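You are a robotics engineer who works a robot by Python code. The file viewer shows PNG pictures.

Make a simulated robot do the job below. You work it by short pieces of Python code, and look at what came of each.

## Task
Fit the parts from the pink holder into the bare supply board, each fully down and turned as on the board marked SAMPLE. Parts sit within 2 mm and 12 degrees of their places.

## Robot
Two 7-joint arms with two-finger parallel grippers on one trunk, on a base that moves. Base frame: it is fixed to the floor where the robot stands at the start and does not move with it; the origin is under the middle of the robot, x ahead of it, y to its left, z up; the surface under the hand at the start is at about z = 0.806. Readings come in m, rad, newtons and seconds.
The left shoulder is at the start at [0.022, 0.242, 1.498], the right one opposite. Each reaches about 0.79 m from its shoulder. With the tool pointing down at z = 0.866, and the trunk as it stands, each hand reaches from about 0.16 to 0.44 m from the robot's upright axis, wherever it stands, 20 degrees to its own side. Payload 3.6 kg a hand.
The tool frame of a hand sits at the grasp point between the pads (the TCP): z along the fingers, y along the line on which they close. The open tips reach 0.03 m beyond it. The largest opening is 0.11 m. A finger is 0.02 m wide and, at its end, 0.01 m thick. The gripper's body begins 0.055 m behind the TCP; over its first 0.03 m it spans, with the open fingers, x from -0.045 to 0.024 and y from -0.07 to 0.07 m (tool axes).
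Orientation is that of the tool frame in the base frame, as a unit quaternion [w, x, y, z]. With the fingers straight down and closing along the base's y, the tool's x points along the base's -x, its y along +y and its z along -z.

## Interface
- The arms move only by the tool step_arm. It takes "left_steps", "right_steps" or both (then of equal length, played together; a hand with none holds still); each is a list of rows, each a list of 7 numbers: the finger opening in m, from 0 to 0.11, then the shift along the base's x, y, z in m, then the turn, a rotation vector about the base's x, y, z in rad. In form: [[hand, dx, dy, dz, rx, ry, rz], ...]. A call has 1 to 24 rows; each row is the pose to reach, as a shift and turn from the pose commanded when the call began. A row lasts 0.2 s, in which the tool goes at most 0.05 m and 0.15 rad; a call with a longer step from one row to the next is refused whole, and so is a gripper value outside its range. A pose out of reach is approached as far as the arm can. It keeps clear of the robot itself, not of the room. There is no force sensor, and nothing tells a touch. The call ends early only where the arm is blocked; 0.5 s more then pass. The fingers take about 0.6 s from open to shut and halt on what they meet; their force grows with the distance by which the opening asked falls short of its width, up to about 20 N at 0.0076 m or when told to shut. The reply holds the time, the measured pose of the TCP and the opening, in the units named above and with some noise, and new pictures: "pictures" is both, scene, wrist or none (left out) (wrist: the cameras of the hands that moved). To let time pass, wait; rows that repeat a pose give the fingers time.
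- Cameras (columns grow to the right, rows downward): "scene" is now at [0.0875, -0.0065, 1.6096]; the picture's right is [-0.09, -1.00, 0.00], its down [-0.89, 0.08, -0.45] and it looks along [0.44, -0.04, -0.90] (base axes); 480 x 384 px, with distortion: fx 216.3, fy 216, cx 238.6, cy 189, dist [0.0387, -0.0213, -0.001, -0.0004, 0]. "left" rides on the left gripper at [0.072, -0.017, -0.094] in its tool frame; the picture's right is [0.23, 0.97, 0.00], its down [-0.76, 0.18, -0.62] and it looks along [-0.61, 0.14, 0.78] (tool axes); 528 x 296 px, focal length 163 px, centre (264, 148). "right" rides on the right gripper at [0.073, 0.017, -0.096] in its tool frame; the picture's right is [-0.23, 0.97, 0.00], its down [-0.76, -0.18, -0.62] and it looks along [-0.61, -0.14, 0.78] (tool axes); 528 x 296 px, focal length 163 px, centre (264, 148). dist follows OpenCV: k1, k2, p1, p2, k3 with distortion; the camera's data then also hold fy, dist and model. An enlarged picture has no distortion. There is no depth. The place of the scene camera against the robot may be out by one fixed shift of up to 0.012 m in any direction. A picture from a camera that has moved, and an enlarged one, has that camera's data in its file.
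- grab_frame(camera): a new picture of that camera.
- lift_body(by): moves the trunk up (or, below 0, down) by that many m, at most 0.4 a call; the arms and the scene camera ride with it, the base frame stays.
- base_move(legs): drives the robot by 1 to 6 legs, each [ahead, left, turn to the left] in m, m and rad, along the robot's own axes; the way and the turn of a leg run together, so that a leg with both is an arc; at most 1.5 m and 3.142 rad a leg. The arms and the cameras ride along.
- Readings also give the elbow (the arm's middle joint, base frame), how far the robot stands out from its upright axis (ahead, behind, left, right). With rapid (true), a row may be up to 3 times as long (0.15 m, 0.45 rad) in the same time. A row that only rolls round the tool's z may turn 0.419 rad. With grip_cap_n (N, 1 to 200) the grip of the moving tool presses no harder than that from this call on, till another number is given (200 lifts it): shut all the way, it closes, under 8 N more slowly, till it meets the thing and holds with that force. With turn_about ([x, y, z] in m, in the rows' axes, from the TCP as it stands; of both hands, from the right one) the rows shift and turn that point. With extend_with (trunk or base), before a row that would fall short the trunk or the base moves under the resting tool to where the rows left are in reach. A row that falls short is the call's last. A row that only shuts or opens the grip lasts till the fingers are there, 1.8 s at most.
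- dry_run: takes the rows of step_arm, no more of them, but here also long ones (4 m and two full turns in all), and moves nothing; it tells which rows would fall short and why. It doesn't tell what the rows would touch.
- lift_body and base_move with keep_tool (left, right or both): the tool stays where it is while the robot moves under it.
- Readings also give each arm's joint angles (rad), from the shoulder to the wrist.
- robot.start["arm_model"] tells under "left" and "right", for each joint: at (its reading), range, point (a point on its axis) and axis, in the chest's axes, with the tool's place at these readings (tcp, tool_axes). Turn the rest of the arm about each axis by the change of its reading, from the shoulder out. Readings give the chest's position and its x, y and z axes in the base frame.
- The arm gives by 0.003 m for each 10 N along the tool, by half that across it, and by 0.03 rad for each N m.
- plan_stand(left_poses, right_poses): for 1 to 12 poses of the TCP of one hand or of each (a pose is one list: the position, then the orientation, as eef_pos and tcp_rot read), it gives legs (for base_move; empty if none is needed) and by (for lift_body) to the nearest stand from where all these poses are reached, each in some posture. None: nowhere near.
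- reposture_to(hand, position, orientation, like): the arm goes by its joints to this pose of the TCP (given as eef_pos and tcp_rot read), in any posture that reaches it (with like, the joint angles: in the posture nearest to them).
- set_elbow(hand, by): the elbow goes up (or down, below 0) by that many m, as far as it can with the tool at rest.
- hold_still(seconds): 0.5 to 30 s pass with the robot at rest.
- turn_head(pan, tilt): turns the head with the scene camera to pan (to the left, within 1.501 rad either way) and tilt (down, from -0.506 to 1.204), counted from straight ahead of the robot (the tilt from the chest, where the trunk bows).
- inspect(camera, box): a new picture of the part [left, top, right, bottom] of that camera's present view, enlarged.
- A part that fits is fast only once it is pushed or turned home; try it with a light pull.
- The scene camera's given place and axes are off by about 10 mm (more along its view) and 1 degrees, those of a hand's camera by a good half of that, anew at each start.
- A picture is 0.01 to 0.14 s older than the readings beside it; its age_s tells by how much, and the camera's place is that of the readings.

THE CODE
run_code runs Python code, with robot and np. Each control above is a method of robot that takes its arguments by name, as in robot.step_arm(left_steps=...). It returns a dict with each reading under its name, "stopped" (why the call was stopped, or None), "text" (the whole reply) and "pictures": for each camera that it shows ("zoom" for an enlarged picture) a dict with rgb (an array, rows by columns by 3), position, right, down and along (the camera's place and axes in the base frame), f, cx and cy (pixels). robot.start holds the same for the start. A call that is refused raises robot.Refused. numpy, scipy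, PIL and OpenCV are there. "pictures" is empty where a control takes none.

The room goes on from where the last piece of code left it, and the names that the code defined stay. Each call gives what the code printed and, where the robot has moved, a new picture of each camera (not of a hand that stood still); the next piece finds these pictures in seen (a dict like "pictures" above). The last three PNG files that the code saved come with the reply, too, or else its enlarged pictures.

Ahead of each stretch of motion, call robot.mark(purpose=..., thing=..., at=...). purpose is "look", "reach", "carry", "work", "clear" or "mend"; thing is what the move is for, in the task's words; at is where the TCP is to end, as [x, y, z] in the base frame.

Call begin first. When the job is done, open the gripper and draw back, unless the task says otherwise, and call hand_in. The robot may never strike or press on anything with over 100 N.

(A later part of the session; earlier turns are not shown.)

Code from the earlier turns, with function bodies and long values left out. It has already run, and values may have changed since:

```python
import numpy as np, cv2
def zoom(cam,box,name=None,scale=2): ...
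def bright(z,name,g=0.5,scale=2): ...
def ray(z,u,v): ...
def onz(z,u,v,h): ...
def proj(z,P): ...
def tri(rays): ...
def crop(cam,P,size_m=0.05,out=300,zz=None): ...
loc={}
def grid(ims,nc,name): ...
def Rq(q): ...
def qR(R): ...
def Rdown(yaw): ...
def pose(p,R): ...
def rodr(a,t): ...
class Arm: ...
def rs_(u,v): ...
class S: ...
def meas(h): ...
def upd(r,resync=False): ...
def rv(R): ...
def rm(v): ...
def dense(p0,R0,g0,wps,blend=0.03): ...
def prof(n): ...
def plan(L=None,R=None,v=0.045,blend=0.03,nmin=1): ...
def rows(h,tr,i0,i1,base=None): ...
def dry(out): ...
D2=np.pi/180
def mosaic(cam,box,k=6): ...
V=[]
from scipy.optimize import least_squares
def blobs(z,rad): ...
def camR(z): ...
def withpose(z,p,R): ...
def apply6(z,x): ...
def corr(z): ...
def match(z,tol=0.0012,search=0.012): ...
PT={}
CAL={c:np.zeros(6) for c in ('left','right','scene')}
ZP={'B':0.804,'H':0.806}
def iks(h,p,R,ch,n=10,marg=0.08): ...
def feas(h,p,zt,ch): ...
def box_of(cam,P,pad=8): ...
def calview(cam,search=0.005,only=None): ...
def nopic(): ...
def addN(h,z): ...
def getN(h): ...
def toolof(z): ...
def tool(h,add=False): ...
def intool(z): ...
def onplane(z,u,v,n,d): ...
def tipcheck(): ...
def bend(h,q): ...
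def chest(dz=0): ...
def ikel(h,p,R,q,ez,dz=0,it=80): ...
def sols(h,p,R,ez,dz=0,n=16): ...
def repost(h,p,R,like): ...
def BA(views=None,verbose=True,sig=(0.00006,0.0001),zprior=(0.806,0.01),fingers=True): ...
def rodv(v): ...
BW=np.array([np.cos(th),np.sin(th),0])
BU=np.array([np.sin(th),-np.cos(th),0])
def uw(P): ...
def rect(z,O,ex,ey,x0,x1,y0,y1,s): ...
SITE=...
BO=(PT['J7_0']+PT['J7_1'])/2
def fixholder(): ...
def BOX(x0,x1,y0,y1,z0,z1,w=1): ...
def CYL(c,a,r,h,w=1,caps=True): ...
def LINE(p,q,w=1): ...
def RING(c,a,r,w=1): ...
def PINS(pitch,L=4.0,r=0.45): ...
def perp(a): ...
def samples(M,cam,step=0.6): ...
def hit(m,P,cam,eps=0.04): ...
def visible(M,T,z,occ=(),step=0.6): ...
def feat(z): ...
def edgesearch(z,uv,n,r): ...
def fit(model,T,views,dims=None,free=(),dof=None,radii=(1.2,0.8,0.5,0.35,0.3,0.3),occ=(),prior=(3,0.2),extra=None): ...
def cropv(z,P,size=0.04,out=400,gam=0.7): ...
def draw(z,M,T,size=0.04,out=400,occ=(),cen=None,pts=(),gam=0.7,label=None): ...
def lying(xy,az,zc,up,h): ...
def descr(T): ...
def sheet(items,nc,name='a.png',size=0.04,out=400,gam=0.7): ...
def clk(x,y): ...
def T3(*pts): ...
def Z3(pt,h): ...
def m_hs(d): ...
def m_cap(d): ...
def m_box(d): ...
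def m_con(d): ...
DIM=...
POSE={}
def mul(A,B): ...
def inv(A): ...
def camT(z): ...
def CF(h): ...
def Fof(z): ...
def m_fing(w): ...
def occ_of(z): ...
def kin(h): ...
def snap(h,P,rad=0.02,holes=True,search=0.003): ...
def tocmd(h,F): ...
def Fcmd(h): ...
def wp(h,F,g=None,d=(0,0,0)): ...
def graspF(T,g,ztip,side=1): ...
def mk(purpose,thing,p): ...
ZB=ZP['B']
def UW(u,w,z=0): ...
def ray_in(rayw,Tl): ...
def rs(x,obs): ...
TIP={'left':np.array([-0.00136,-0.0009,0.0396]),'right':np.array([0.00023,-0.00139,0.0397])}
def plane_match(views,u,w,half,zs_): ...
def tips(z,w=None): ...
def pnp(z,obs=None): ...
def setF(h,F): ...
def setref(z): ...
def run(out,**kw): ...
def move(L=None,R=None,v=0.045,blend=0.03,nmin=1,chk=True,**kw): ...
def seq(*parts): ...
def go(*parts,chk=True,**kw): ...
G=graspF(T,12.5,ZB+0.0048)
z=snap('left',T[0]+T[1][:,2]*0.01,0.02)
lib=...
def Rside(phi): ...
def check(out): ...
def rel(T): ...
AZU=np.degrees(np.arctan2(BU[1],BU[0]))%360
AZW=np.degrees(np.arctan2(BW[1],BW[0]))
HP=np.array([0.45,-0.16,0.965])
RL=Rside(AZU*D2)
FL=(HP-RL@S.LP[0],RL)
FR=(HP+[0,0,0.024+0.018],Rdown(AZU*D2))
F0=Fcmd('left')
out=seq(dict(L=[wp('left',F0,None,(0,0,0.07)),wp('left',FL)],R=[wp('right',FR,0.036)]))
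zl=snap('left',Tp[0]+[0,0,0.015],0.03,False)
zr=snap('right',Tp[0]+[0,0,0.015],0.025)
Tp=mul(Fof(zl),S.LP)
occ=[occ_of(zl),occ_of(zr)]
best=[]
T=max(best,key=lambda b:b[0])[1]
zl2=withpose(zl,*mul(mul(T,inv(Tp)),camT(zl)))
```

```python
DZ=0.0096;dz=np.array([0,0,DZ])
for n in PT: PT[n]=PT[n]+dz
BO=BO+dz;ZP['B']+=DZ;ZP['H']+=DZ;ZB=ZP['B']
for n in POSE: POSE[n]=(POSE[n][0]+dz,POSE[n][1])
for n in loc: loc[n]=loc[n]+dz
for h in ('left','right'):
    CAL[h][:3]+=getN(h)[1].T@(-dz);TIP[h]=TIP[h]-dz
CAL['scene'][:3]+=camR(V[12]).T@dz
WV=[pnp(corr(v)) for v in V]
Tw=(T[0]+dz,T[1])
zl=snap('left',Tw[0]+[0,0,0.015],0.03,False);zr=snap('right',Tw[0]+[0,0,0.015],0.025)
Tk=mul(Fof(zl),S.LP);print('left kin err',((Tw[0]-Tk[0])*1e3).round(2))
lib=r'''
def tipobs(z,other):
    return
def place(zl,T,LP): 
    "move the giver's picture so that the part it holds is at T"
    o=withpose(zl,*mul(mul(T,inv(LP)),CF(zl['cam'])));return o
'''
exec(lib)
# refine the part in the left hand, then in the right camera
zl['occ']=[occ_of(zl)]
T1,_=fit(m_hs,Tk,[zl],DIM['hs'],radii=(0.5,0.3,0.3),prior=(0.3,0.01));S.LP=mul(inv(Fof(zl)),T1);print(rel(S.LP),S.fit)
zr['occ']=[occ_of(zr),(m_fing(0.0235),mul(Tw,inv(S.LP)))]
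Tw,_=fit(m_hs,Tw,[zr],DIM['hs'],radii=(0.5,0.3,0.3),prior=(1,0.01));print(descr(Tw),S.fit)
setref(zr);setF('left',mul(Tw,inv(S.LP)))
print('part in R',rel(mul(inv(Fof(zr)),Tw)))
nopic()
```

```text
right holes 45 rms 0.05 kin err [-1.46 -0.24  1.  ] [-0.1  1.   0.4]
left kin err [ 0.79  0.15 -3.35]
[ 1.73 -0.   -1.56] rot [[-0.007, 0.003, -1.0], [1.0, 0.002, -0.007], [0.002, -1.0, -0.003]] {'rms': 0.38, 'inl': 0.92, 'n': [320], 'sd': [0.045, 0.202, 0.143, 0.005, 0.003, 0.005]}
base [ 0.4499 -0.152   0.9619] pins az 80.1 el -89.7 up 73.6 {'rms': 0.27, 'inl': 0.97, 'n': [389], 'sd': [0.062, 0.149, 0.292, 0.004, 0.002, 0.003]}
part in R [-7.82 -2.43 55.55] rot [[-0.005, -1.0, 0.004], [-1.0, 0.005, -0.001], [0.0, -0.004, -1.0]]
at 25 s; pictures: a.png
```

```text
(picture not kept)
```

```python
def topF(T,ztip,ang):
    "receiver on the part's axis, tips at ztip mm above its base, tool x at ang (deg) in the part's xy plane"
    x=T[1]@[np.cos(ang*D2),np.sin(ang*D2),0];z=-T[1][:,2]
    return T[0]+T[1][:,2]*ztip*1e-3,np.column_stack([x,np.cross(z,x),z])
G=topF(Tw,13.8,-90)
mk('reach','heat sink in the left hand',tocmd('right',G)[0])
go(dict(R=[wp('right',G)],v=0.015),('grip',{'right':0.0},1))
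def pair(model,d,Tg,LP,giver='left',recv='right',rad=0.022,prior=(1.5,0.02),radii=(1.2,0.8,0.5,0.3,0.3)):
    zr=snap(recv,Tg[0]+[0,0,0.008],rad);zl=snap(giver,Tg[0]+[0,0,0.008],rad+0.005,False)
    return zl,zr
zl,zr=pair(m_hs,DIM['hs'],Tw,S.LP)
print('F-G',((Fof(zr)[0]-G[0])*1e3).round(2))
zr['occ']=[occ_of(zr),(m_fing(0.0235),mul(Tw,inv(S.LP)))]
T,_=fit(m_hs,Tw,[zr],DIM['hs'],radii=(1,0.7,0.5,0.3,0.3),prior=(1,0.01));print(descr(T),S.fit)
zl=place(zl,T,S.LP);zl['occ']=[occ_of(zl),occ_of(zr)]
print('part in R',rel(mul(inv(Fof(zr)),T)))
sheet([dict(z=z,M=m_hs(DIM['hs']),T=T,pts=tips(zl)+tips(zr),cen=T[0]+[0,0,0.012]) for z in (zl,zr)],2,size=0.055,out=500)
```

```text
R t 27.6 err [-0.4  0.2  1.2] [0. 1. 1.] grip 0.0231 q [ 1.4  0.3 -1.6  2.1  1.9 -2.   0.6]
right holes 47 rms 0.05 kin err [-1.14 -1.31  0.09] [-0.9  2.1 -2.2]
F-G [-0.19 -0.06 -0.06]
base [ 0.4497 -0.1519  0.9621] pins az 53.0 el -90.0 up 46.3 {'rms': 0.35, 'inl': 0.93, 'n': [231], 'sd': [0.063, 0.161, 0.291, 0.004, 0.002, 0.004]}
part in R [-0.13 -0.05 13.55] rot [[0.002, -1.0, -0.008], [-1.0, -0.002, -0.0], [0.0, 0.008, -1.0]]
at 28 s; pictures: scene, right, left, a.png
```

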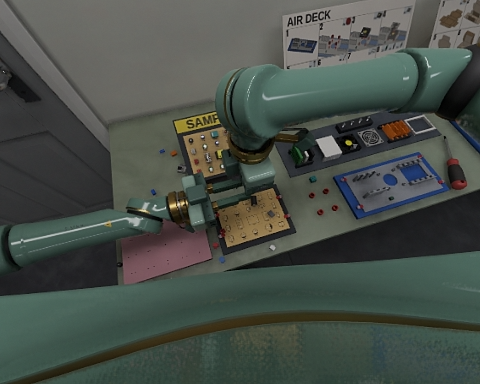

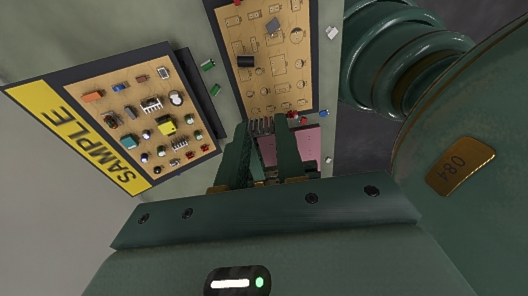

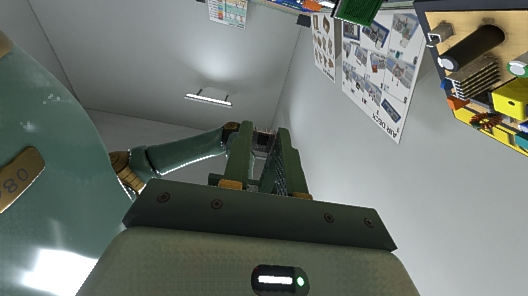

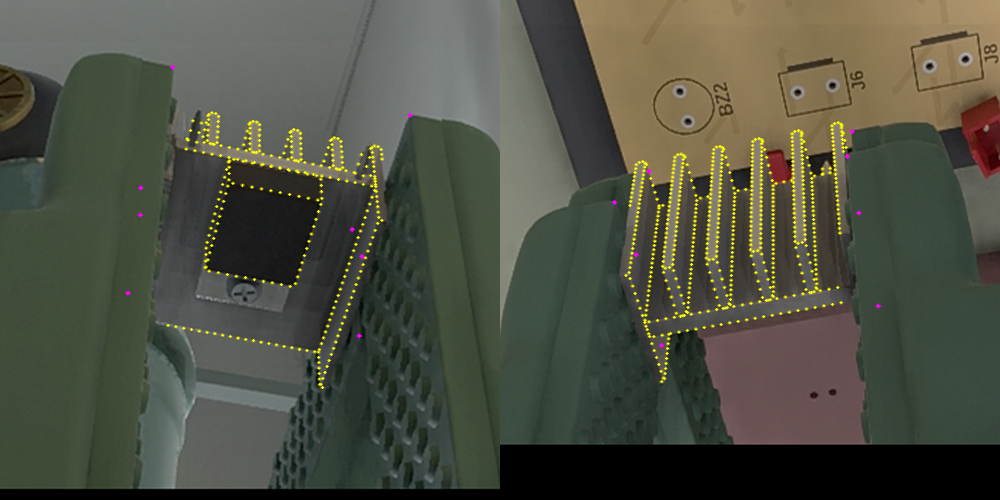

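```python
setref(zr);S.RP=mul(inv(Fof(zr)),T);setF('left',Fof(zl))
def siteT(name,xaz):
    x=np.array([np.cos(xaz*D2),np.sin(xaz*D2),0]);z=np.array([0,0,1.]);return UW(*SITE[name]),np.column_stack([x,np.cross(z,x),z])
Ts=siteT('Q18',AZW);print(Ts[1][:,1]@BU)
GR=mul(Ts,inv(S.RP));FL=Fcmd('left');back=-FL[1][:,2]
WAIT=(np.array([0.43,0.06,0.86]),Rdown(0*D2))
mk('carry','heat sink to Q18',tocmd('right',GR)[0])
out=seq(('grip',{'left':0.036},1),dict(L=[wp('left',FL,None,back*0.05)]),dict(L=[wp('left',FL,None,back*0.12),wp('left',WAIT,0.032)],R=[wp('right',GR,None,(0,0,0.05)),wp('right',GR,None,(0,0,0.012))]));print(len(out['left'][0]))
check(out);run(out)
for h in ('left','right'): tool(h,True)
zr=snap('right',Ts[0]+[0,0,0.018],0.025);zl=snap('left',Ts[0]+[0,0,0.018],0.03)
T=mul(Fof(zr),S.RP);zl['occ']=zr['occ']=[occ_of(zl),occ_of(zr)]
def holes(name): return [PT[n] for n in PT if n.startswith(name+'_')]
def serr(T,Ts):
    e=mul(inv(Ts),T);return 'site err mm %s rot mrad %s'%((e[0]*1e3).round(2),(rv(e[1])*1e3).round(0))
print('held',serr(T,Ts))
T2,_=fit(m_hs,T,[zr,zl],DIM['hs'],radii=(1,0.7,0.5,0.3,0.3),prior=(1,0.02));print('fit ',serr(T2,Ts),S.fit)
sheet([dict(z=z,M=m_hs(DIM['hs']),T=T2,pts=holes('Q18'),cen=T2[0]+[0,0,0.004]) for z in (zl,zr)],2,size=0.055,out=550)
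```

```text
-0.9999999999999999
24
L t 33.1 err [ 1.  -0.5 -1. ] [ 5.  8. -4.] grip 0.0319 q [ 1.6  0.7 -2.3  2.3 -2.5  1.2  1.5]
R t 33.1 err [-1.5  0.1  0.1] [-1.  1. -1.] grip 0.0231 q [ 1.   0.3 -1.7  1.9  1.5 -1.8  0.5]
right holes 29 rms 0.03 kin err [-1.45 -0.24  1.18] [-0.5  1.6  0.5]
left holes 70 rms 0.10 kin err [ 2.7  -1.12 -0.43] [-0.5 -0.2 -1.2]
held site err mm [-0.64  0.91 12.76] rot mrad [-0.  1. -3.]
fit  site err mm [-0.77 -0.03 13.7 ] rot mrad [1. 0. 5.] {'rms': 0.47, 'inl': 0.84, 'n': [220, 306], 'sd': [0.036, 0.072, 0.039, 0.004, 0.002, 0.003]}
at 33 s; pictures: scene, right, left, a.png
```

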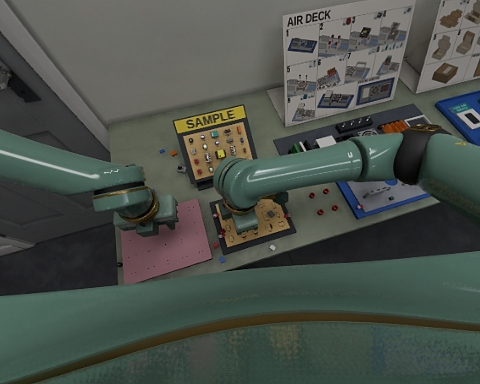

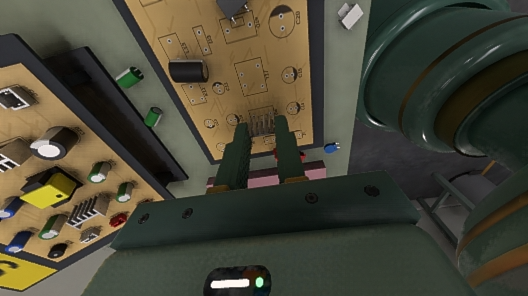

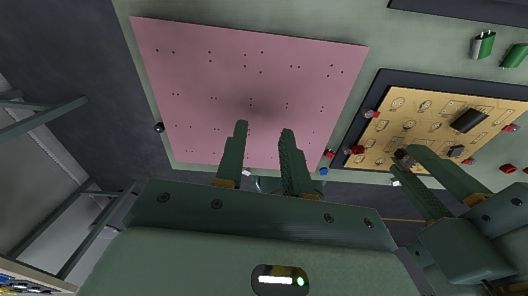

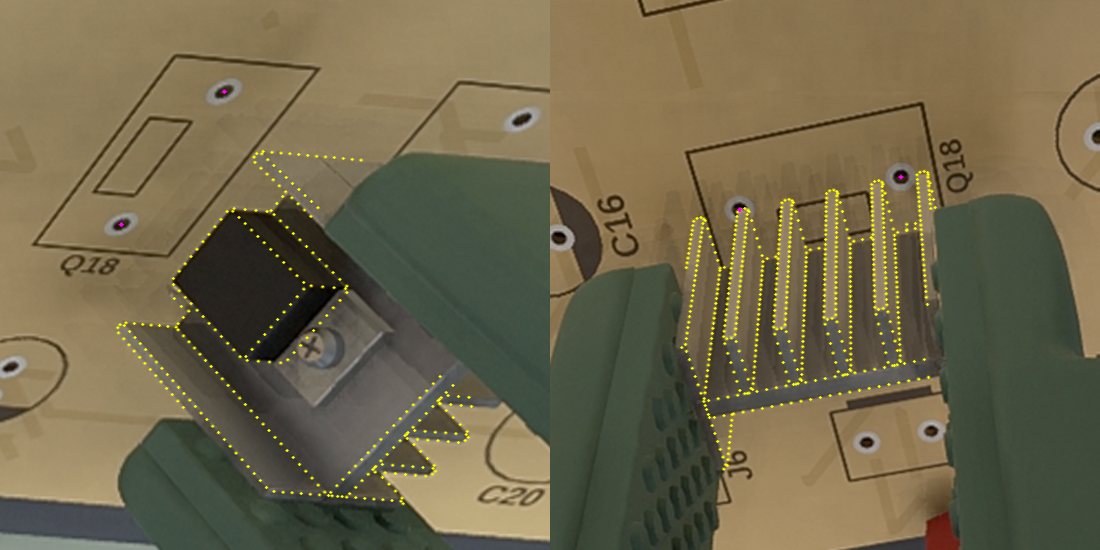

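```python
lib=r'''
def both(model,d,T,rad=0.022,radii=(0.8,0.5,0.3,0.3),prior=(1,0.02),show=True,pts=(),size=0.045,hand='right',other='left',zc=0.006):
    zr=snap(hand,T[0]+[0,0,0.008],rad);zl=snap(other,T[0]+[0,0,0.008],rad)
    zl['occ']=zr['occ']=[occ_of(zl),occ_of(zr)]+S.others
    if S.RP is not None: T=mul(Fof(zr),S.RP)
    T0=T;T,_=fit(model,T,[zr,zl],d,radii=radii,prior=prior)
    print('fit',S.fit['rms'],S.fit['inl'],S.fit['n'],'moved',((T[0]-T0[0])*1e3).round(2),(rv(T[1]@T0[1].T)*1e3).round(0))
    if show: sheet([dict(z=z,M=model(d),T=T,pts=pts,cen=T[0]+[0,0,zc]) for z in (zl,zr)],2,size=size,out=450)
    setref(zr);setref(zl);S.zl,S.zr=zl,zr
    return T
'''
open('lib12.py','w').write(lib);exec(lib);S.others=[]
setref(zr);setref(zl);S.RP=mul(inv(Fof(zr)),T2)
GR=mul(Ts,inv(S.RP))
mk('carry','heat sink to Q18',tocmd('right',GR)[0])
move(R=[wp('right',GR,None,(0,0,0.0055))],v=0.005)
T=both(m_hs,DIM['hs'],Ts,pts=holes('Q18'));print(serr(T,Ts))
```

```text
R t 33.9 err [-0.   0.3  0.8] [1. 1. 5.] grip 0.0231 q [ 1.   0.3 -1.7  1.9  1.5 -1.8  0.4]
right holes 28 rms 0.05 kin err [-0.44 -0.58  1.25] [ 0.4 -1.  -0.8]
left holes 68 rms 0.09 kin err [ 2.78 -1.14 -0.45] [-0.4 -0.2 -1.2]
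fit 0.46 0.83 [191, 312] moved [-0.01  0.03  0.01] [1. 2. 1.]
site err mm [ 0.17 -0.22  5.79] rot mrad [2. 3. 6.]
at 34 s; pictures: scene, right, a.png
```

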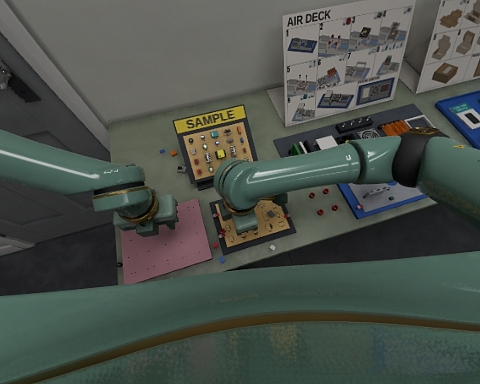

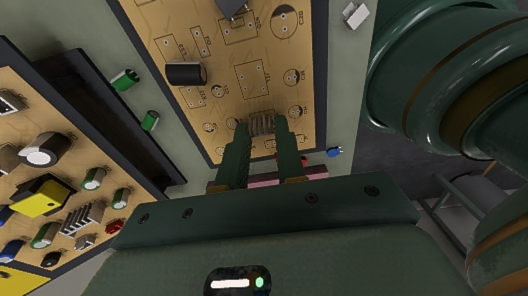

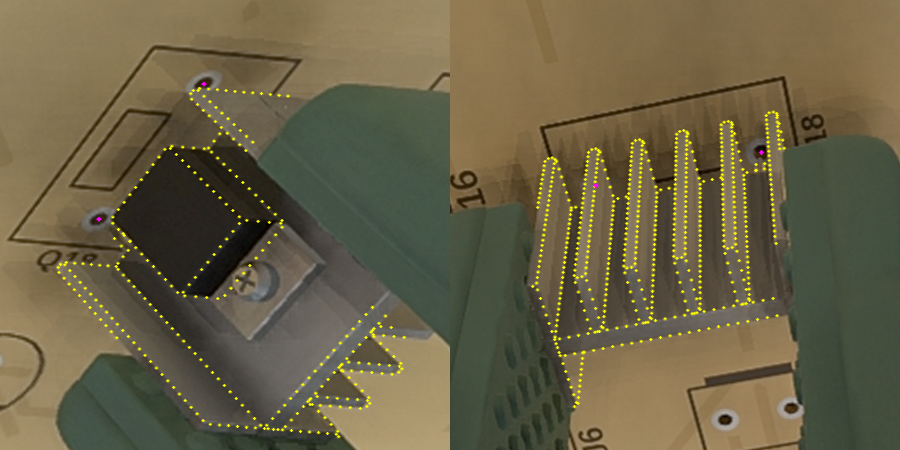

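```python
S.RP=mul(inv(Fof(S.zr)),T);GR=mul(Ts,inv(S.RP))
mk('work','press heat sink into Q18',tocmd('right',GR)[0])
move(R=[wp('right',GR,None,(0,0,-0.002))],v=0.003)
cmdF=Fcmd('right')
T=both(m_hs,DIM['hs'],Ts,pts=holes('Q18'),radii=(1.2,0.8,0.5,0.3,0.3));print(serr(T,Ts),'lag',((Fof(S.zr)[0]-cmdF[0])*1e3).round(2))
```

```text
R t 34.8 err [ 1.6 -0.7  1. ] [-2. -1. -2.] grip 0.0231 q [ 1.   0.3 -1.7  1.9  1.4 -1.8  0.4]
right holes 27 rms 0.03 kin err [-1.53 -0.69  0.77] [-1.5  0.1 -1.9]
left holes 65 rms 0.09 kin err [ 2.79 -1.15 -0.44] [-0.4 -0.1 -1.2]
fit 0.44 0.84 [199, 312] moved [-0.03 -0.18 -0.05] [-9.  0.  0.]
site err mm [ 0.3  -0.56 -0.07] rot mrad [-10.  -3.  -2.] lag [ 0.34 -0.34  1.97]
at 35 s; pictures: scene, right, a.png
```

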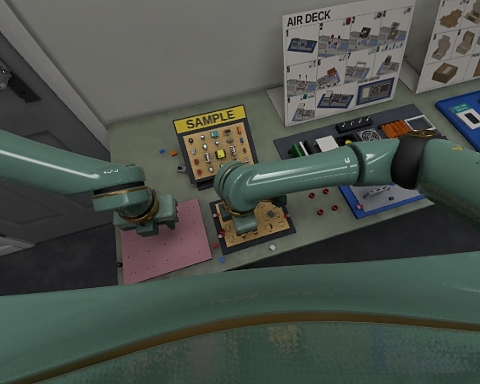

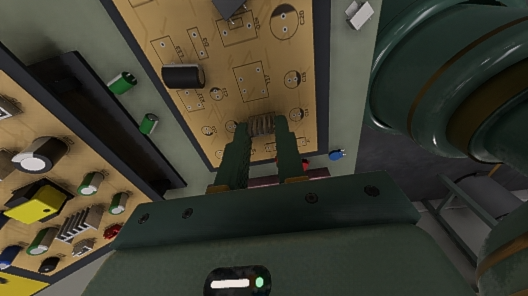

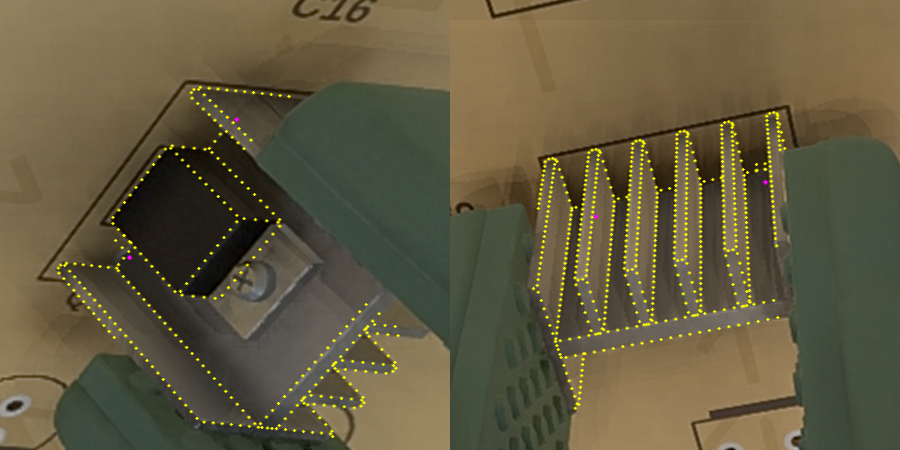

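```python
Fn=Fof(S.zr);setF('right',cmdF);RP0=mul(inv(Fn),T)
mk('work','light pull on heat sink Q18',tocmd('right',Fn)[0])
move(R=[wp('right',(np.r_[cmdF[0][:2],Fn[0][2]+0.0015],cmdF[1]))],v=0.002)
cmdF=Fcmd('right');S.RP=None
T=both(m_hs,DIM['hs'],T,pts=holes('Q18'),radii=(1.5,1.2,0.8,0.5,0.3,0.3));print(serr(T,Ts),'lag',((Fof(S.zr)[0]-cmdF[0])*1e3).round(2),'hand rose',((Fof(S.zr)[0]-Fn[0])*1e3).round(2))
```

```text
R t 35.6 err [-0.7  0.6 -3.2] [-0.  0.  0.] grip 0.0231 q [ 1.   0.3 -1.7  1.9  1.4 -1.8  0.4]
right holes 27 rms 0.04 kin err [-1.58 -0.69  0.7 ] [-1.8  0.4 -1.9]
left holes 66 rms 0.09 kin err [ 2.75 -1.1  -0.39] [-0.5 -0.2 -1.1]
fit 0.44 0.84 [203, 307] moved [0.03 0.2  0.54] [ 6. -1. -0.]
site err mm [ 0.35 -0.36  0.47] rot mrad [-3. -4. -2.] lag [ 0.34 -0.25 -1.01] hand rose [0.01 0.08 0.49]
at 36 s; pictures: scene, a.png
```

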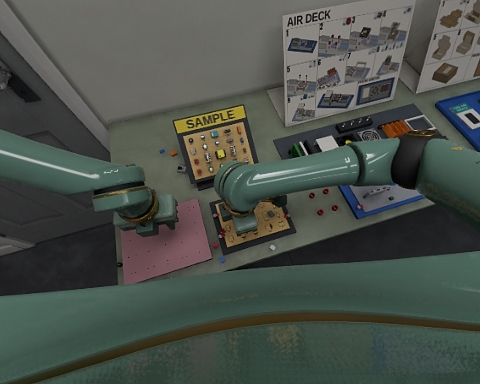

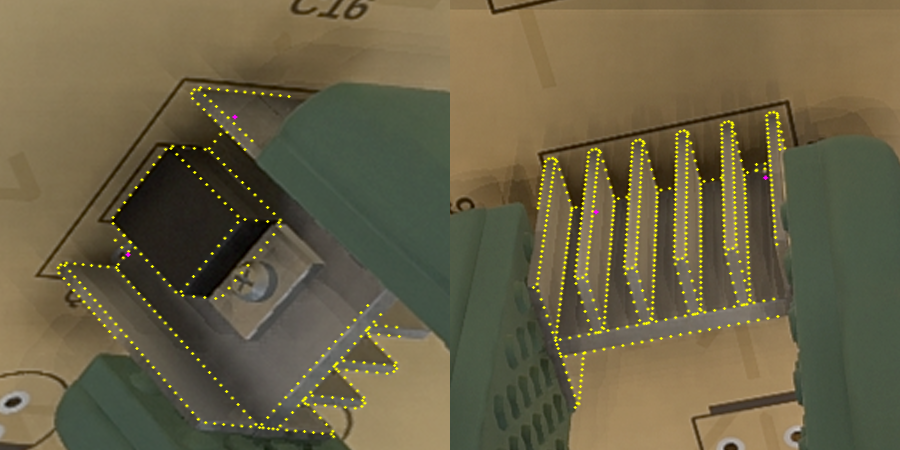

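```python
setF('right',cmdF)
move(R=[wp('right',cmdF,None,(0,0,0.0012))],v=0.002)
cmdF=Fcmd('right');S.RP=None
T=both(m_hs,DIM['hs'],T,pts=holes('Q18'),radii=(1.5,1.2,0.8,0.5,0.3,0.3));print(serr(T,Ts),'lag',((Fof(S.zr)[0]-cmdF[0])*1e3).round(2),'hand rose',((Fof(S.zr)[0]-Fn[0])*1e3).round(2))
```

```text
R t 36.1 err [ 0.9 -0.9  1.3] [ 3. -3.  1.] grip 0.0231 q [ 1.   0.3 -1.7  1.9  1.4 -1.8  0.5]
right holes 27 rms 0.04 kin err [-1.99 -0.98  0.91] [-1.5 -0.2  0.2]
left holes 66 rms 0.09 kin err [ 2.73 -1.12 -0.42] [-0.4 -0.2 -1.1]
fit 0.48 0.77 [123, 182] moved [-0.3   0.66 -0.25] [ 21. -14.   3.]
site err mm [0.12 0.33 0.22] rot mrad [ 16. -20.   1.] lag [-0.19  0.06 -0.07] hand rose [-0.53  0.4   2.63]
at 36 s; pictures: scene, a.png
```

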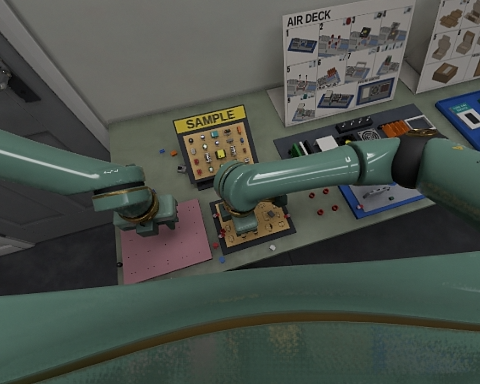

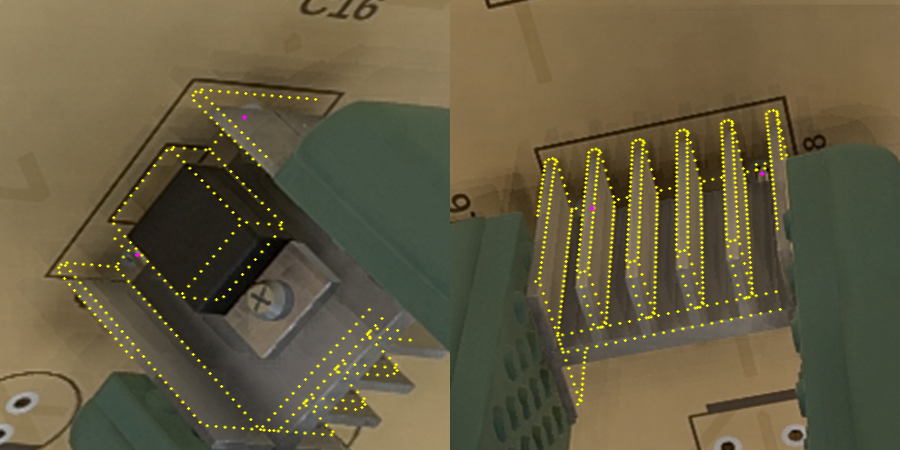

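```python
S.RP=RP0;GR=mul(Ts,inv(S.RP))
mk('work','lift heat sink clear and press it home in Q18',tocmd('right',GR)[0])
go(dict(R=[wp('right',GR,None,(0,0,0.008))],v=0.005),dict(R=[wp('right',GR,None,(0,0,-0.005))],v=0.004))
cmdF=Fcmd('right')
T=both(m_hs,DIM['hs'],Ts,pts=holes('Q18'),radii=(1.2,0.8,0.5,0.3,0.3));print(serr(T,Ts),'lag',((Fof(S.zr)[0]-cmdF[0])*1e3).round(2))
```

```text
R t 37.7 err [-0.3  0.5  6.1] [-10.   4.  -2.] grip 0.0231 q [ 1.   0.3 -1.7  1.8  1.4 -1.8  0.4]
right holes 27 rms 0.04 kin err [-0.57 -0.67  0.07] [ 1.   1.  -0.7]
left holes 66 rms 0.09 kin err [ 2.8  -1.18 -0.43] [-0.5 -0.2 -1.2]
fit 0.43 0.86 [197, 311] moved [ 0.01 -0.04  0.06] [-2. -1. -0.]
site err mm [ 0.1  -0.57 -0.11] rot mrad [-10.   4.  -1.] lag [ 0.2  -0.41  4.82]
at 38 s; pictures: scene, a.png
```

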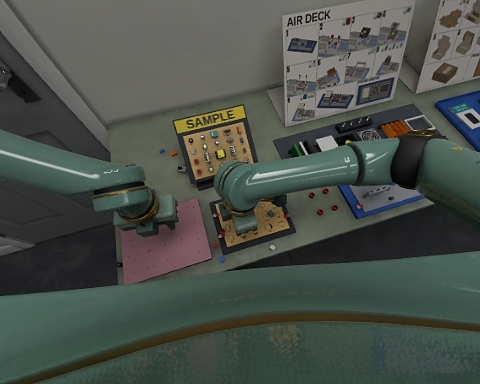

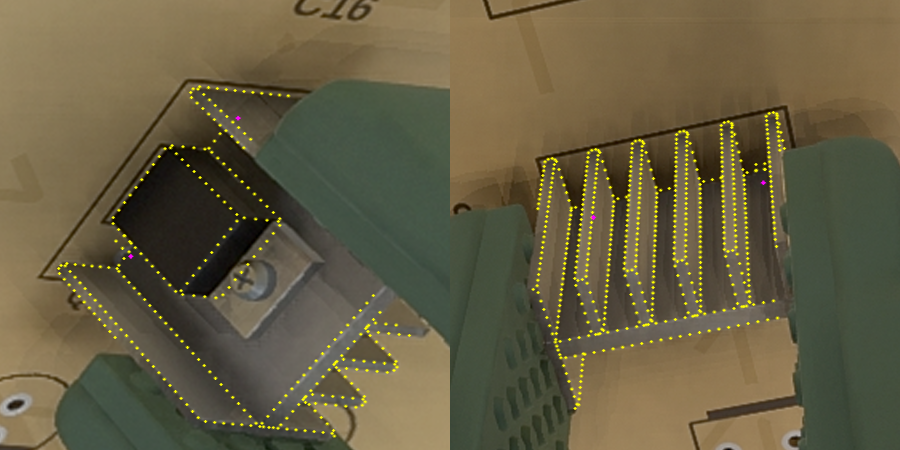

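```python
Fn=Fof(S.zr);setF('right',cmdF);S.RP=mul(inv(Fn),T)
mk('work','light pull on heat sink Q18',tocmd('right',Fn)[0])
move(R=[wp('right',(np.r_[cmdF[0][:2],Fn[0][2]+0.0015],cmdF[1]))],v=0.003)
cmdF=Fcmd('right')
T=both(m_hs,DIM['hs'],T,pts=holes('Q18'),show=False);print(serr(T,Ts),'lag',((Fof(S.zr)[0]-cmdF[0])*1e3).round(2),'hand rose',((Fof(S.zr)[0]-Fn[0])*1e3).round(2));nopic()
```

```text
R t 38.8 err [-1.8 -0.5 -6.7] [ 1. -1. -3.] grip 0.0231 q [ 1.   0.3 -1.7  1.9  1.4 -1.8  0.4]
right holes 27 rms 0.04 kin err [-0.89  0.13  0.75] [ 0.3  1.2 -1.7]
left holes 66 rms 0.10 kin err [ 2.69 -1.18 -0.39] [-0.4 -0.1 -1.2]
fit 0.43 0.85 [199, 313] moved [ 0.01  0.03 -0.  ] [ 1.  1. -1.]
site err mm [-0.12 -0.54  1.53] rot mrad [-8.  4. -3.] lag [-0.03 -0.45  0.14] hand rose [-0.23 -0.04  1.64]
at 39 s; pictures: scene, a.png
```

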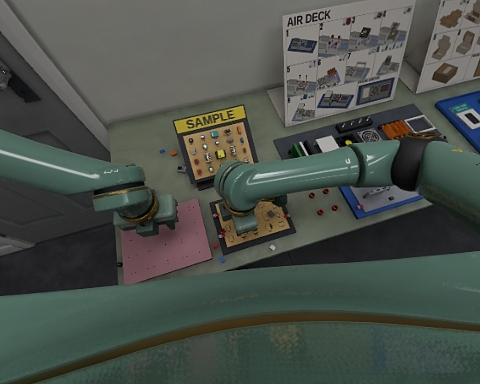

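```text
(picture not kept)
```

```python
def Fnow(h):
    b=box_of(h,list(PT.values()));b[3]=min(b[3],215)
    v=mosaic(h,b);c=corr(v);c['obs']=match(c,search=0.003);return Fof(pnp(c))
def probe(dzs,GR,Ts,h='right',v=0.002):
    for d in dzs:
        out=plan(**{h[0].upper():[wp(h,GR,None,(0,0,d*1e-3))]},v=v);
        r=robot.step_arm(**{h+'_steps':rows(h,out[h],0,len(out[h][0]))});upd(r);S.cmd[h]=(out[h][0][-1],out[h][1][-1])
        F=Fnow(h);print('cmd z',d,serr(mul(F,S.RP),Ts),'t',r['t'],r['stopped'])
    return F
S.RP=mul(inv(Fof(S.zr)),T);GR=mul(Ts,inv(S.RP))
mk('work','lift heat sink clear and press it home in Q18',tocmd('right',GR)[0])
probe([10],GR,Ts,v=0.005)
F=probe([3.5,1.5,0.3,-2],GR,Ts);nopic()
```

```text
cmd z 10 site err mm [-0.29 -0.39  9.23] rot mrad [-0.  3. -3.] t 39.6 None
cmd z 3.5 site err mm [0.4  0.02 3.13] rot mrad [-0.  3. -3.] t 40.8 None
cmd z 1.5 site err mm [ 0.32 -0.04  1.55] rot mrad [-0.  3. -3.] t 41.5 None
cmd z 0.3 site err mm [ 0.09  0.06 -0.05] rot mrad [-0.  3. -3.] t 42.0 None
cmd z -2 site err mm [ 0.12  0.07 -0.07] rot mrad [-1.  4. -2.] t 42.6 None
at 43 s; pictures: scene, a.png
```

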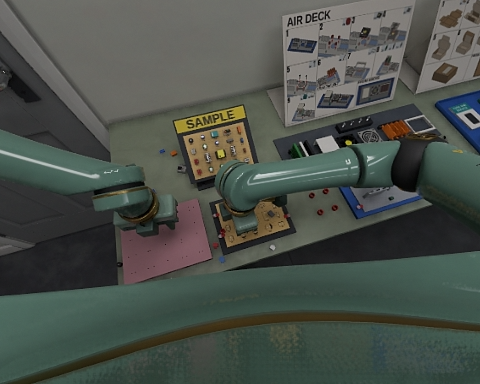

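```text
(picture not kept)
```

```python
F=probe([-6.5],GR,Ts,v=0.0015)
mk('work','light pull on heat sink Q18',tocmd('right',GR)[0])
F=probe([0.6,1.8],GR,Ts,v=0.0015);nopic()
```

```text
cmd z -6.5 site err mm [ 0.17  0.27 -0.22] rot mrad [-0.  1. -2.] t 43.5 None
cmd z 0.6 site err mm [0.44 0.32 0.34] rot mrad [ 1.  0. -3.] t 45.1 None
cmd z 1.8 site err mm [0.44 0.32 1.39] rot mrad [ 1. -1. -2.] t 45.8 None
at 46 s; pictures: scene, a.png
```

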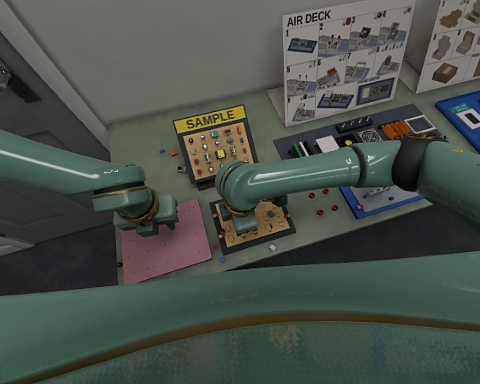

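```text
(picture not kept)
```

```python
mk('work','check that the pins of Q18 are in their holes',tocmd('right',GR)[0])
G2=(GR[0]+Ts[1]@np.array([0,-0.002,0]),GR[1])
F=probe([1.0],G2,Ts,v=0.0015)
T=both(m_hs,DIM['hs'],Ts,pts=holes('Q18'));print(serr(T,Ts))
```

```text
cmd z 1.0 site err mm [ 0.22 -0.43  1.  ] rot mrad [ 7. -1. -2.] t 46.7 None
right holes 27 rms 0.06 kin err [-0.49 -1.03 -0.66] [-3.   1.7 -0.3]
left holes 66 rms 0.08 kin err [ 2.72 -1.11 -0.38] [-0.5 -0.2 -1.1]
fit 0.42 0.87 [201, 320] moved [-0.06 -0.2   0.17] [-10.   4.   2.]
site err mm [ 0.13 -0.62  1.17] rot mrad [-3.  4.  1.]
at 47 s; pictures: scene, a.png
```

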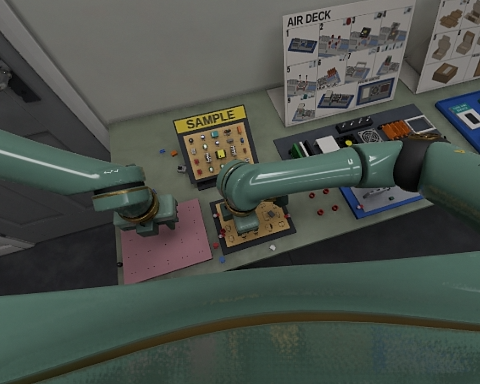

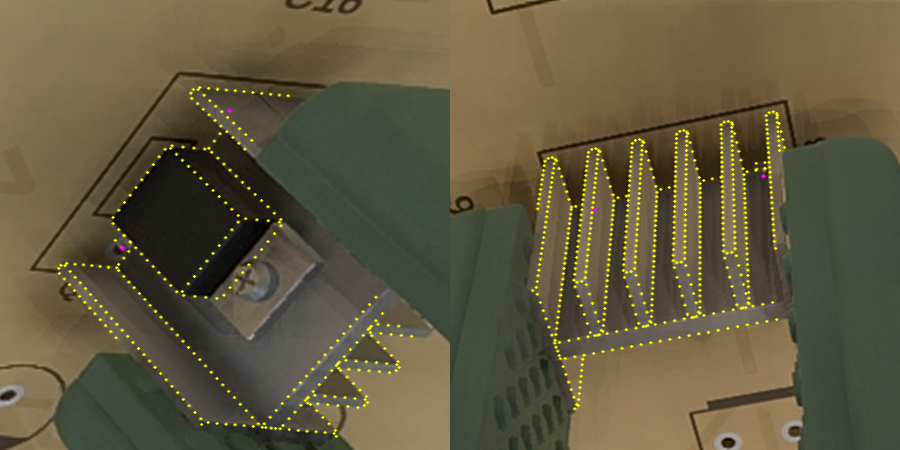

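```python
lib=r'''
def lowest(T): return T
def roll_scan(T,views,d,step=6):
    "turn a lying capacitor about its axis until its +x is the pale stripe"
    A=np.arange(0,360,3)*D2;zs=np.linspace(2,d['H']-2,8);val=np.zeros(len(A));cnt=np.zeros(len(A))
    for z in views:
        cam=T[1].T@(z['position']-T[0])*1e3
        for i,a in enumerate(A):
            n=np.array([np.cos(a),np.sin(a),0]);P=np.array([n*(d['r']+0.05)+[0,0,h] for h in zs]);v=cam-P;v/=np.linalg.norm(v,axis=1)[:,None]
            ok=v@n>0.15;Pt=np.array([n*(d['r']*0.85)+[0,0,d['H']+0.05]]);vt=cam-Pt[0]
            P=P[ok]
            if vt[2]/np.linalg.norm(vt)>0.2: P=np.vstack([P,Pt,Pt])
            if not len(P): continue
            Pw=T[0]+P@T[1].T*1e-3;ok=np.ones(len(P),bool)
            for Mo,(po,Ro) in z.get('occ',()):
                for m in Mo: ok&=~hit(m,(Pw-po)@Ro*1e3,Ro.T@(z['position']-po)*1e3)
            uv=proj(z,Pw[ok]).astype(int);H,W=z['rgb'].shape[:2];uv=uv[(uv[:,0]>=0)&(uv[:,0]<W)&(uv[:,1]>=0)&(uv[:,1]<H)]
            c=z['rgb'][uv[:,1],uv[:,0]].astype(float);val[i]+=np.sqrt(c.min(1)).sum();cnt[i]+=len(c)
    ok=cnt>0;f=val[ok]/cnt[ok];best=[]
    for a in np.arange(0,360,1)*D2:
        ins=np.abs((A[ok]-a+np.pi)%(2*np.pi)-np.pi)<d['sa']
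        best.append((f[ins]-(np.percentile(f,25)+np.percentile(f,97))/2).sum() if ins.any() else 0)
    a=np.argmax(best)*D2;return T[0],T[1]@rodv([0,0,a])
def planar(T):
    "dof basis (part frame) for sliding and turning on the bench, plus nothing else"
    R=T[1];B=np.zeros((6,3));B[:3,0]=R.T@[1,0,0];B[:3,1]=R.T@[0,1,0];B[3:,2]=R.T@[0,0,1];return B
def planar_roll(T):
    B=planar(T);return np.c_[B,[0,0,0,0,0,1]]
'''
open('lib13.py','w').write(lib);exec(lib)
DIM['big'].update(sa=0.78,r=8.9,H=25.9)
vs=[WV[i] for i in (0,1,8,9,10,11,12)]
T20=roll_scan(POSE['C20'],vs,DIM['big']);T20,d=fit(m_cap,T20,vs,DIM['big'],free=['sa'],radii=(0.8,0.5,0.4,0.3));print(descr(T20),d,S.fit['inl']);POSE['C20']=T20;DIM['big']=d
S.RP=mul(inv(Fof(S.zr)),T);GR=mul(Ts,inv(S.RP))
mk('work','set heat sink fully down in Q18',tocmd('right',GR)[0])
go(dict(R=[wp('right',GR,None,(0,0,-0.002))],v=0.002),('grip',{'right':0.030},1))
G=graspF(T20,12,ZB+0.002);PARK=(np.array([0.45,-0.34,1.0]),Rdown(295*D2))
mk('reach','big capacitor lying on the board',wp('left',G,None,(0,0,0.03))[0])
go(dict(R=[wp('right',GR,None,(0,0,0.03))],v=0.03),
   dict(R=[wp('right',GR,None,(0,-0.05,0.09)),wp('right',PARK,0.03)],L=[wp('left',(np.array([0.45,0.0,0.875]),WAIT[1]))]),
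   dict(L=[wp('left',G,0.03,(0,0.03,0.055)),wp('left',G,0.03,(0,0,0.03))]))
S.others=[(m_hs(DIM['hs']),Ts)];DONE={'Q18':(m_hs,DIM['hs'],Ts)}
z=snap('left',T20[0]+T20[1][:,2]*0.012,0.025);setref(z)
T,_=fit(m_cap,T20,[z],DIM['big'],dof=planar_roll(T20),radii=(0.8,0.5,0.3,0.3));print(descr(T),S.fit)
z2=snap('left',Ts[0]+[0,0,0.01],0.025,False);z2=withpose(z2,*camT(z));z2['occ']=z['occ']
Tq,_=fit(m_hs,Ts,[z2],DIM['hs'],radii=(0.8,0.5,0.3,0.3));print('Q18',serr(Tq,Ts),S.fit['inl'])
sheet([dict(z=z,M=m_cap(DIM['big']),T=T,pts=tips(z),cen=T[0]+T[1][:,2]*0.01),dict(z=z2,M=m_hs(DIM['hs']),T=Ts)],2,size=0.055,out=450)
```

```text
base [ 0.4873 -0.1827  0.8222] pins az -5.7 el 0.8 up 104.3 {'r': 8.9, 'H': 25.9, 'ri': 5.567507417293144, 'sa': 0.7112488226855767, 'P': 7.5, 'L': 4.5} 0.85
R t 47.6 err [-0.2 -2.6 -1.8] [-1.  2. -2.] grip 0.03 q [ 1.   0.3 -1.7  1.9  1.4 -1.8  0.4]
R t 51.6 err [1.  0.6 1.3] [ 3. -8.  1.] grip 0.03 q [ 1.3  1.  -1.4  2.3  2.  -2.  -0.2]
L t 51.6 err [-1.6 -1.3  0.5] [ 3. -1.  2.] grip 0.0301 q [ 1.4 -0.  -2.   1.5 -2.1  1.3  1.3]
left holes 60 rms 0.08 kin err [ 1.08 -0.97 -0.6 ] [-0.1 -0.4 -1.5]
base [ 0.4874 -0.1828  0.8222] pins az -5.4 el 0.8 up 104.1 {'rms': 0.55, 'inl': 0.71, 'n': [277], 'sd': [0.053, 0.041, 0.003, 0.027]}
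Q18 site err mm [ 0.82 -0.55  0.22] rot mrad [ -3.  -9. -10.] 0.98
at 52 s; pictures: scene, right, left, a.png
```

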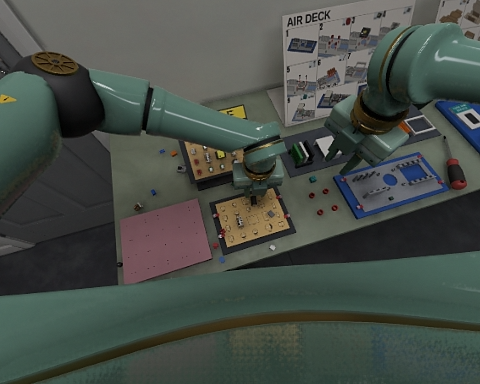

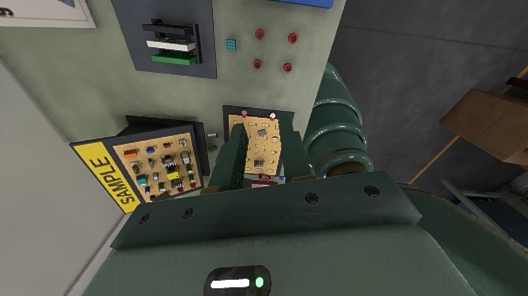

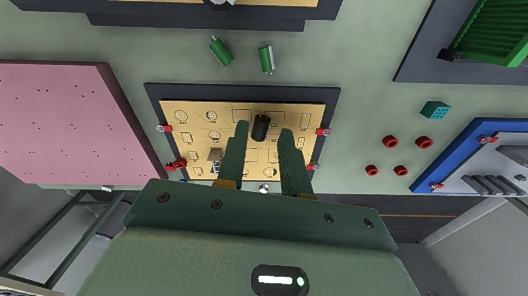

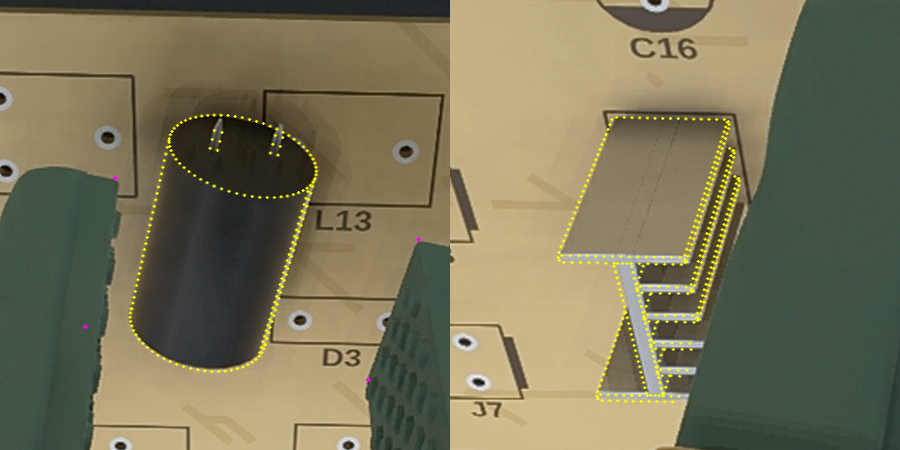

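```python
lib=r'''
HOFF=np.array([0.0007,-0.0008,-0.0024])
def perpdof(T,z,rot=((0,0,1),)):
    d=T[0]-z['position'];d/=np.linalg.norm(d);e1,e2=perp(d);B=[np.r_[T[1].T@e1,0,0,0],np.r_[T[1].T@e2,0,0,0]]+[np.r_[0,0,0,r] for r in rot];return np.array(B).T
def stepB(J,close=0.0,**kw):
    G=graspF(J['T'],J['g'],J['zt'],J.get('side',1));G=(G[0]+J.get('shift',np.zeros(3)),G[1]);mk('reach',J['name'],tocmd('left',G)[0])
    go(dict(L=[wp('left',G)],v=0.012),('grip',{'left':close},1),**kw)
    return heldL(J,G)
def heldL(J,G):
    T=J['T'];z=snap('left',T[0]+T[1][:,2]*0.006,0.018);setref(z);F=Fof(z);print('F-G',((F[0]-G[0])*1e3).round(2))
    y=F[1][:,1];T=(T[0]-y*((T[0]-F[0])@y),T[1])
    T,_=fit(J['m'],T,[z],J['d'],dof=planar_roll(T) if J['m'] is m_cap else planar(T),radii=(1,0.7,0.5,0.3,0.3));print(descr(T),S.fit['inl'],S.fit['n'])
    J['LP']=mul(inv(F),T);J['zB']=z;J['TB']=T;print('LP',(J['LP'][0]*1e3).round(2));return z
def stepC(J,HP=(0.45,-0.16,0.965),phi=276,via=(),up=0.07):
    LP=J['LP'];RL=Rside(phi*D2);FL=(np.array(HP)-RL@LP[0],RL);Tp=mul(FL,LP)
    if 'Rang' in J: x=Tp[1]@[np.cos(J['Rang']*D2),np.sin(J['Rang']*D2),0];az=np.arctan2(x[1],x[0])
    else: az=J['Raz']*D2
    FR=(np.array(HP)+[0,0,J['top']*1e-3+0.012],Rdown(az));print('R az',np.degrees(az)%360)
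    F0=Fcmd('left');mk('carry',J['name']+', upright to the right hand',tocmd('left',FL)[0])
    go(dict(L=[wp('left',F0,None,(0,0,up))]+list(via)+[wp('left',FL)],R=[wp('right',FR,J['Ropen'])]))
    return lookC(J)
def lookC(J,show=True):
    LP=J['LP'];Tp=mul(Fcmd('left'),LP)
    zl=snap('left',Tp[0]+[0,0,0.006],0.02,False);zr=snap('right',Tp[0]+[0,0,0.006],0.022)
    zl=withpose(zl,zl['position']+HOFF,camR(zl));zl['occ']=[occ_of(zl)];T0=mul(Fof(zl),LP)
    T,_=fit(J['m'],T0,[zl],J['d'],dof=perpdof(T0,zl,np.eye(3)),radii=(0.7,0.5,0.3,0.3),prior=(0.5,0.03));print('in L: moved',((T[0]-T0[0])*1e3).round(2),(rv(T[1]@T0[1].T)*1e3).round(0),S.fit['inl'],S.fit['n'])
    LP=J['LP']=mul(inv(Fof(zl)),T);zr['occ']=[occ_of(zr),occ_of(zl)];best=[]
    d=T[0]-zr['position'];e1,e2=perp(d/np.linalg.norm(d))
    for o in ((0,0),(1,0),(-1,0),(0,1),(0,-1)):
        Ta=(T[0]+(o[0]*e1+o[1]*e2)*0.0012,T[1])
        Ta,_=fit(J['m'],Ta,[zr],J['d'],dof=perpdof(Ta,zr),radii=(1,0.7,0.5,0.3,0.3),prior=(2,0.01));best.append((S.fit['inl']*S.fit['n'][0],S.fit['inl'],Ta))
    b=max(best,key=lambda b:b[0]);T2=b[2];print('in R: moved',((T2[0]-T[0])*1e3).round(2),b[1],round(b[0]),'tilt',(T2[1][:2,2]*1e3).round(0))
    zl=place(zl,T2,LP);zl['occ']=zr['occ']=[occ_of(zr),occ_of(zl)];setref(zl);setref(zr);J['TC']=T2;J['zC']=(zl,zr)
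    if show:
        it=[dict(z=z,M=J['m'](J['d']),T=T2,pts=tips(zl)+tips(zr),cen=T2[0]+[0,0,J['top']*0.0005]) for z in (zl,zr)]
        if 'zB' in J: it=[dict(z=J['zB'],M=J['m'](J['d']),T=J['TB'],pts=tips(J['zB']))]+it
        sheet(it,3,size=J.get('size',0.045),out=400)
def stepD(J,close=0.0):
    T=J['TC']
    if 'Rang' in J: ang=J['Rang']
    else: x=T[1].T@Fcmd('right')[1][:,0];ang=np.degrees(np.arctan2(x[1],x[0]))
    G=topF(T,J['Rz'],ang);G=(G[0]+G[1]@J.get('Rshift',np.zeros(3)),G[1]);mk('reach',J['name']+' in the left hand',tocmd('right',G)[0])
    go(dict(R=[wp('right',G)],v=0.012),('grip',{'right':close},1))
    zr=snap('right',T[0]+[0,0,0.006],0.02);F=Fof(zr);print('F-G',((F[0]-G[0])*1e3).round(2));setref(zr)
    zr['occ']=[occ_of(zr),(m_fing(S.r['left_grip_width']),Fcmd('left'))]
    y=F[1][:,1];T0=(T[0]-0.5*y*((T[0]-F[0])@y),T[1])
    T2,_=fit(J['m'],T0,[zr],J['d'],dof=perpdof(T0,zr),radii=(0.8,0.5,0.3,0.3),prior=(1,0.01));S.RP=J['RP']=mul(inv(F),T2);J['zD']=zr;J['TD']=T2
    print('RP',(S.RP[0]*1e3).round(2),S.fit['inl'],S.fit['n'])
def stepE(J,WAIT,hover=0.010,Lvia=(),Rvia=(),Lopen=None):
    Ts=J['Ts']=siteT(J['site'],J['xaz']);GR=mul(Ts,inv(S.RP));FL=Fcmd('left');back=-FL[1][:,2]
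    print('R final az',np.degrees(np.arctan2(GR[1][1,0],GR[1][0,0]))%360)
    mk('carry',J['name']+' to '+J['site'],tocmd('right',GR)[0])
    go(('grip',{'left':S.r['left_grip_width']+0.012},1),dict(L=[wp('left',FL,None,back*0.04)]),
       dict(L=[wp('left',FL,None,back*0.12)]+list(Lvia)+[wp('left',WAIT,Lopen)],R=list(Rvia)+[wp('right',GR,None,(0,0,0.05)),wp('right',GR,None,(0,0,hover))]))
    return lookE(J)
def lookE(J,**kw):
    Ts=J['Ts'];T=both(J['m'],J['d'],mul(Fcmd('right'),S.RP),pts=holes(J['site']),size=J.get('size',0.045),**{**dict(radii=(1.2,0.8,0.5,0.3,0.3),prior=(1,0.03)),**kw})
    S.RP=mul(inv(Fof(S.zr)),T);print(serr(T,Ts),'RP',(S.RP[0]*1e3).round(2));J['TE']=T;return T
def stepF(J,depth=0.0025,**kw):
    Ts=J['Ts'];GR=mul(Ts,inv(S.RP));mk('work','press '+J['name']+' into '+J['site'],tocmd('right',GR)[0])
    go(dict(R=[wp('right',GR,None,(0,0,0.006))],v=0.004),dict(R=[wp('right',GR,None,(0,0,-depth))],v=0.003))
    c=Fcmd('right');T=lookE(J,**kw);print('lag',((Fof(S.zr)[0]-c[0])*1e3).round(2));J['Fp']=Fof(S.zr);setF('right',c);return T
'''
open('lib14.py','w').write(lib);exec(lib)
J=dict(name='big capacitor C20',m=m_cap,d=DIM['big'],T=T,g=12,zt=ZB+0.002,top=26,Raz=295,Ropen=0.03,Rz=14.5,site='C20',xaz=AZU,size=0.05)
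stepB(J)
assert 0.016<S.r['left_grip_width']<0.019
stepC(J)
```

```text
L t 53.3 err [-0.4  1.6  1.4] [ 3.  0. -1.] grip 0.0163 q [ 1.4 -0.1 -2.1  1.4 -2.2  1.3  1.3]
left holes 47 rms 0.07 kin err [ 2.88 -0.15  0.2 ] [ 0.4 -0.1 -0.9]
F-G [-0.13  0.37  0.44]
base [ 0.4869 -0.1828  0.8222] pins az -5.6 el 0.8 up 107.7 0.97 [118]
LP [ 2.15  0.4  -6.27]
R az 295.0
L t 57.9 err [ 2.  -0.1 -1.4] [ 5. -2.  2.] grip 0.0163 q [ 0.2  0.6 -1.   1.9 -1.   0.5  1.3]
R t 57.9 err [-1.1  0.   1.3] [-2.  1.  0.] grip 0.03 q [ 1.4  0.4 -1.5  2.1  2.  -2.   0.3]
right holes 33 rms 0.04 kin err [-0.39 -1.76 -0.24] [-2.1 -1.5 -1.7]
in L: moved [-0.02  0.03  0.05] [ 2.  1. -2.] 0.92 [135]
in R: moved [-0.68  2.32  1.16] 0.59 97 tilt [ -3. -24.]
at 58 s; pictures: scene, right, left, a.png
```

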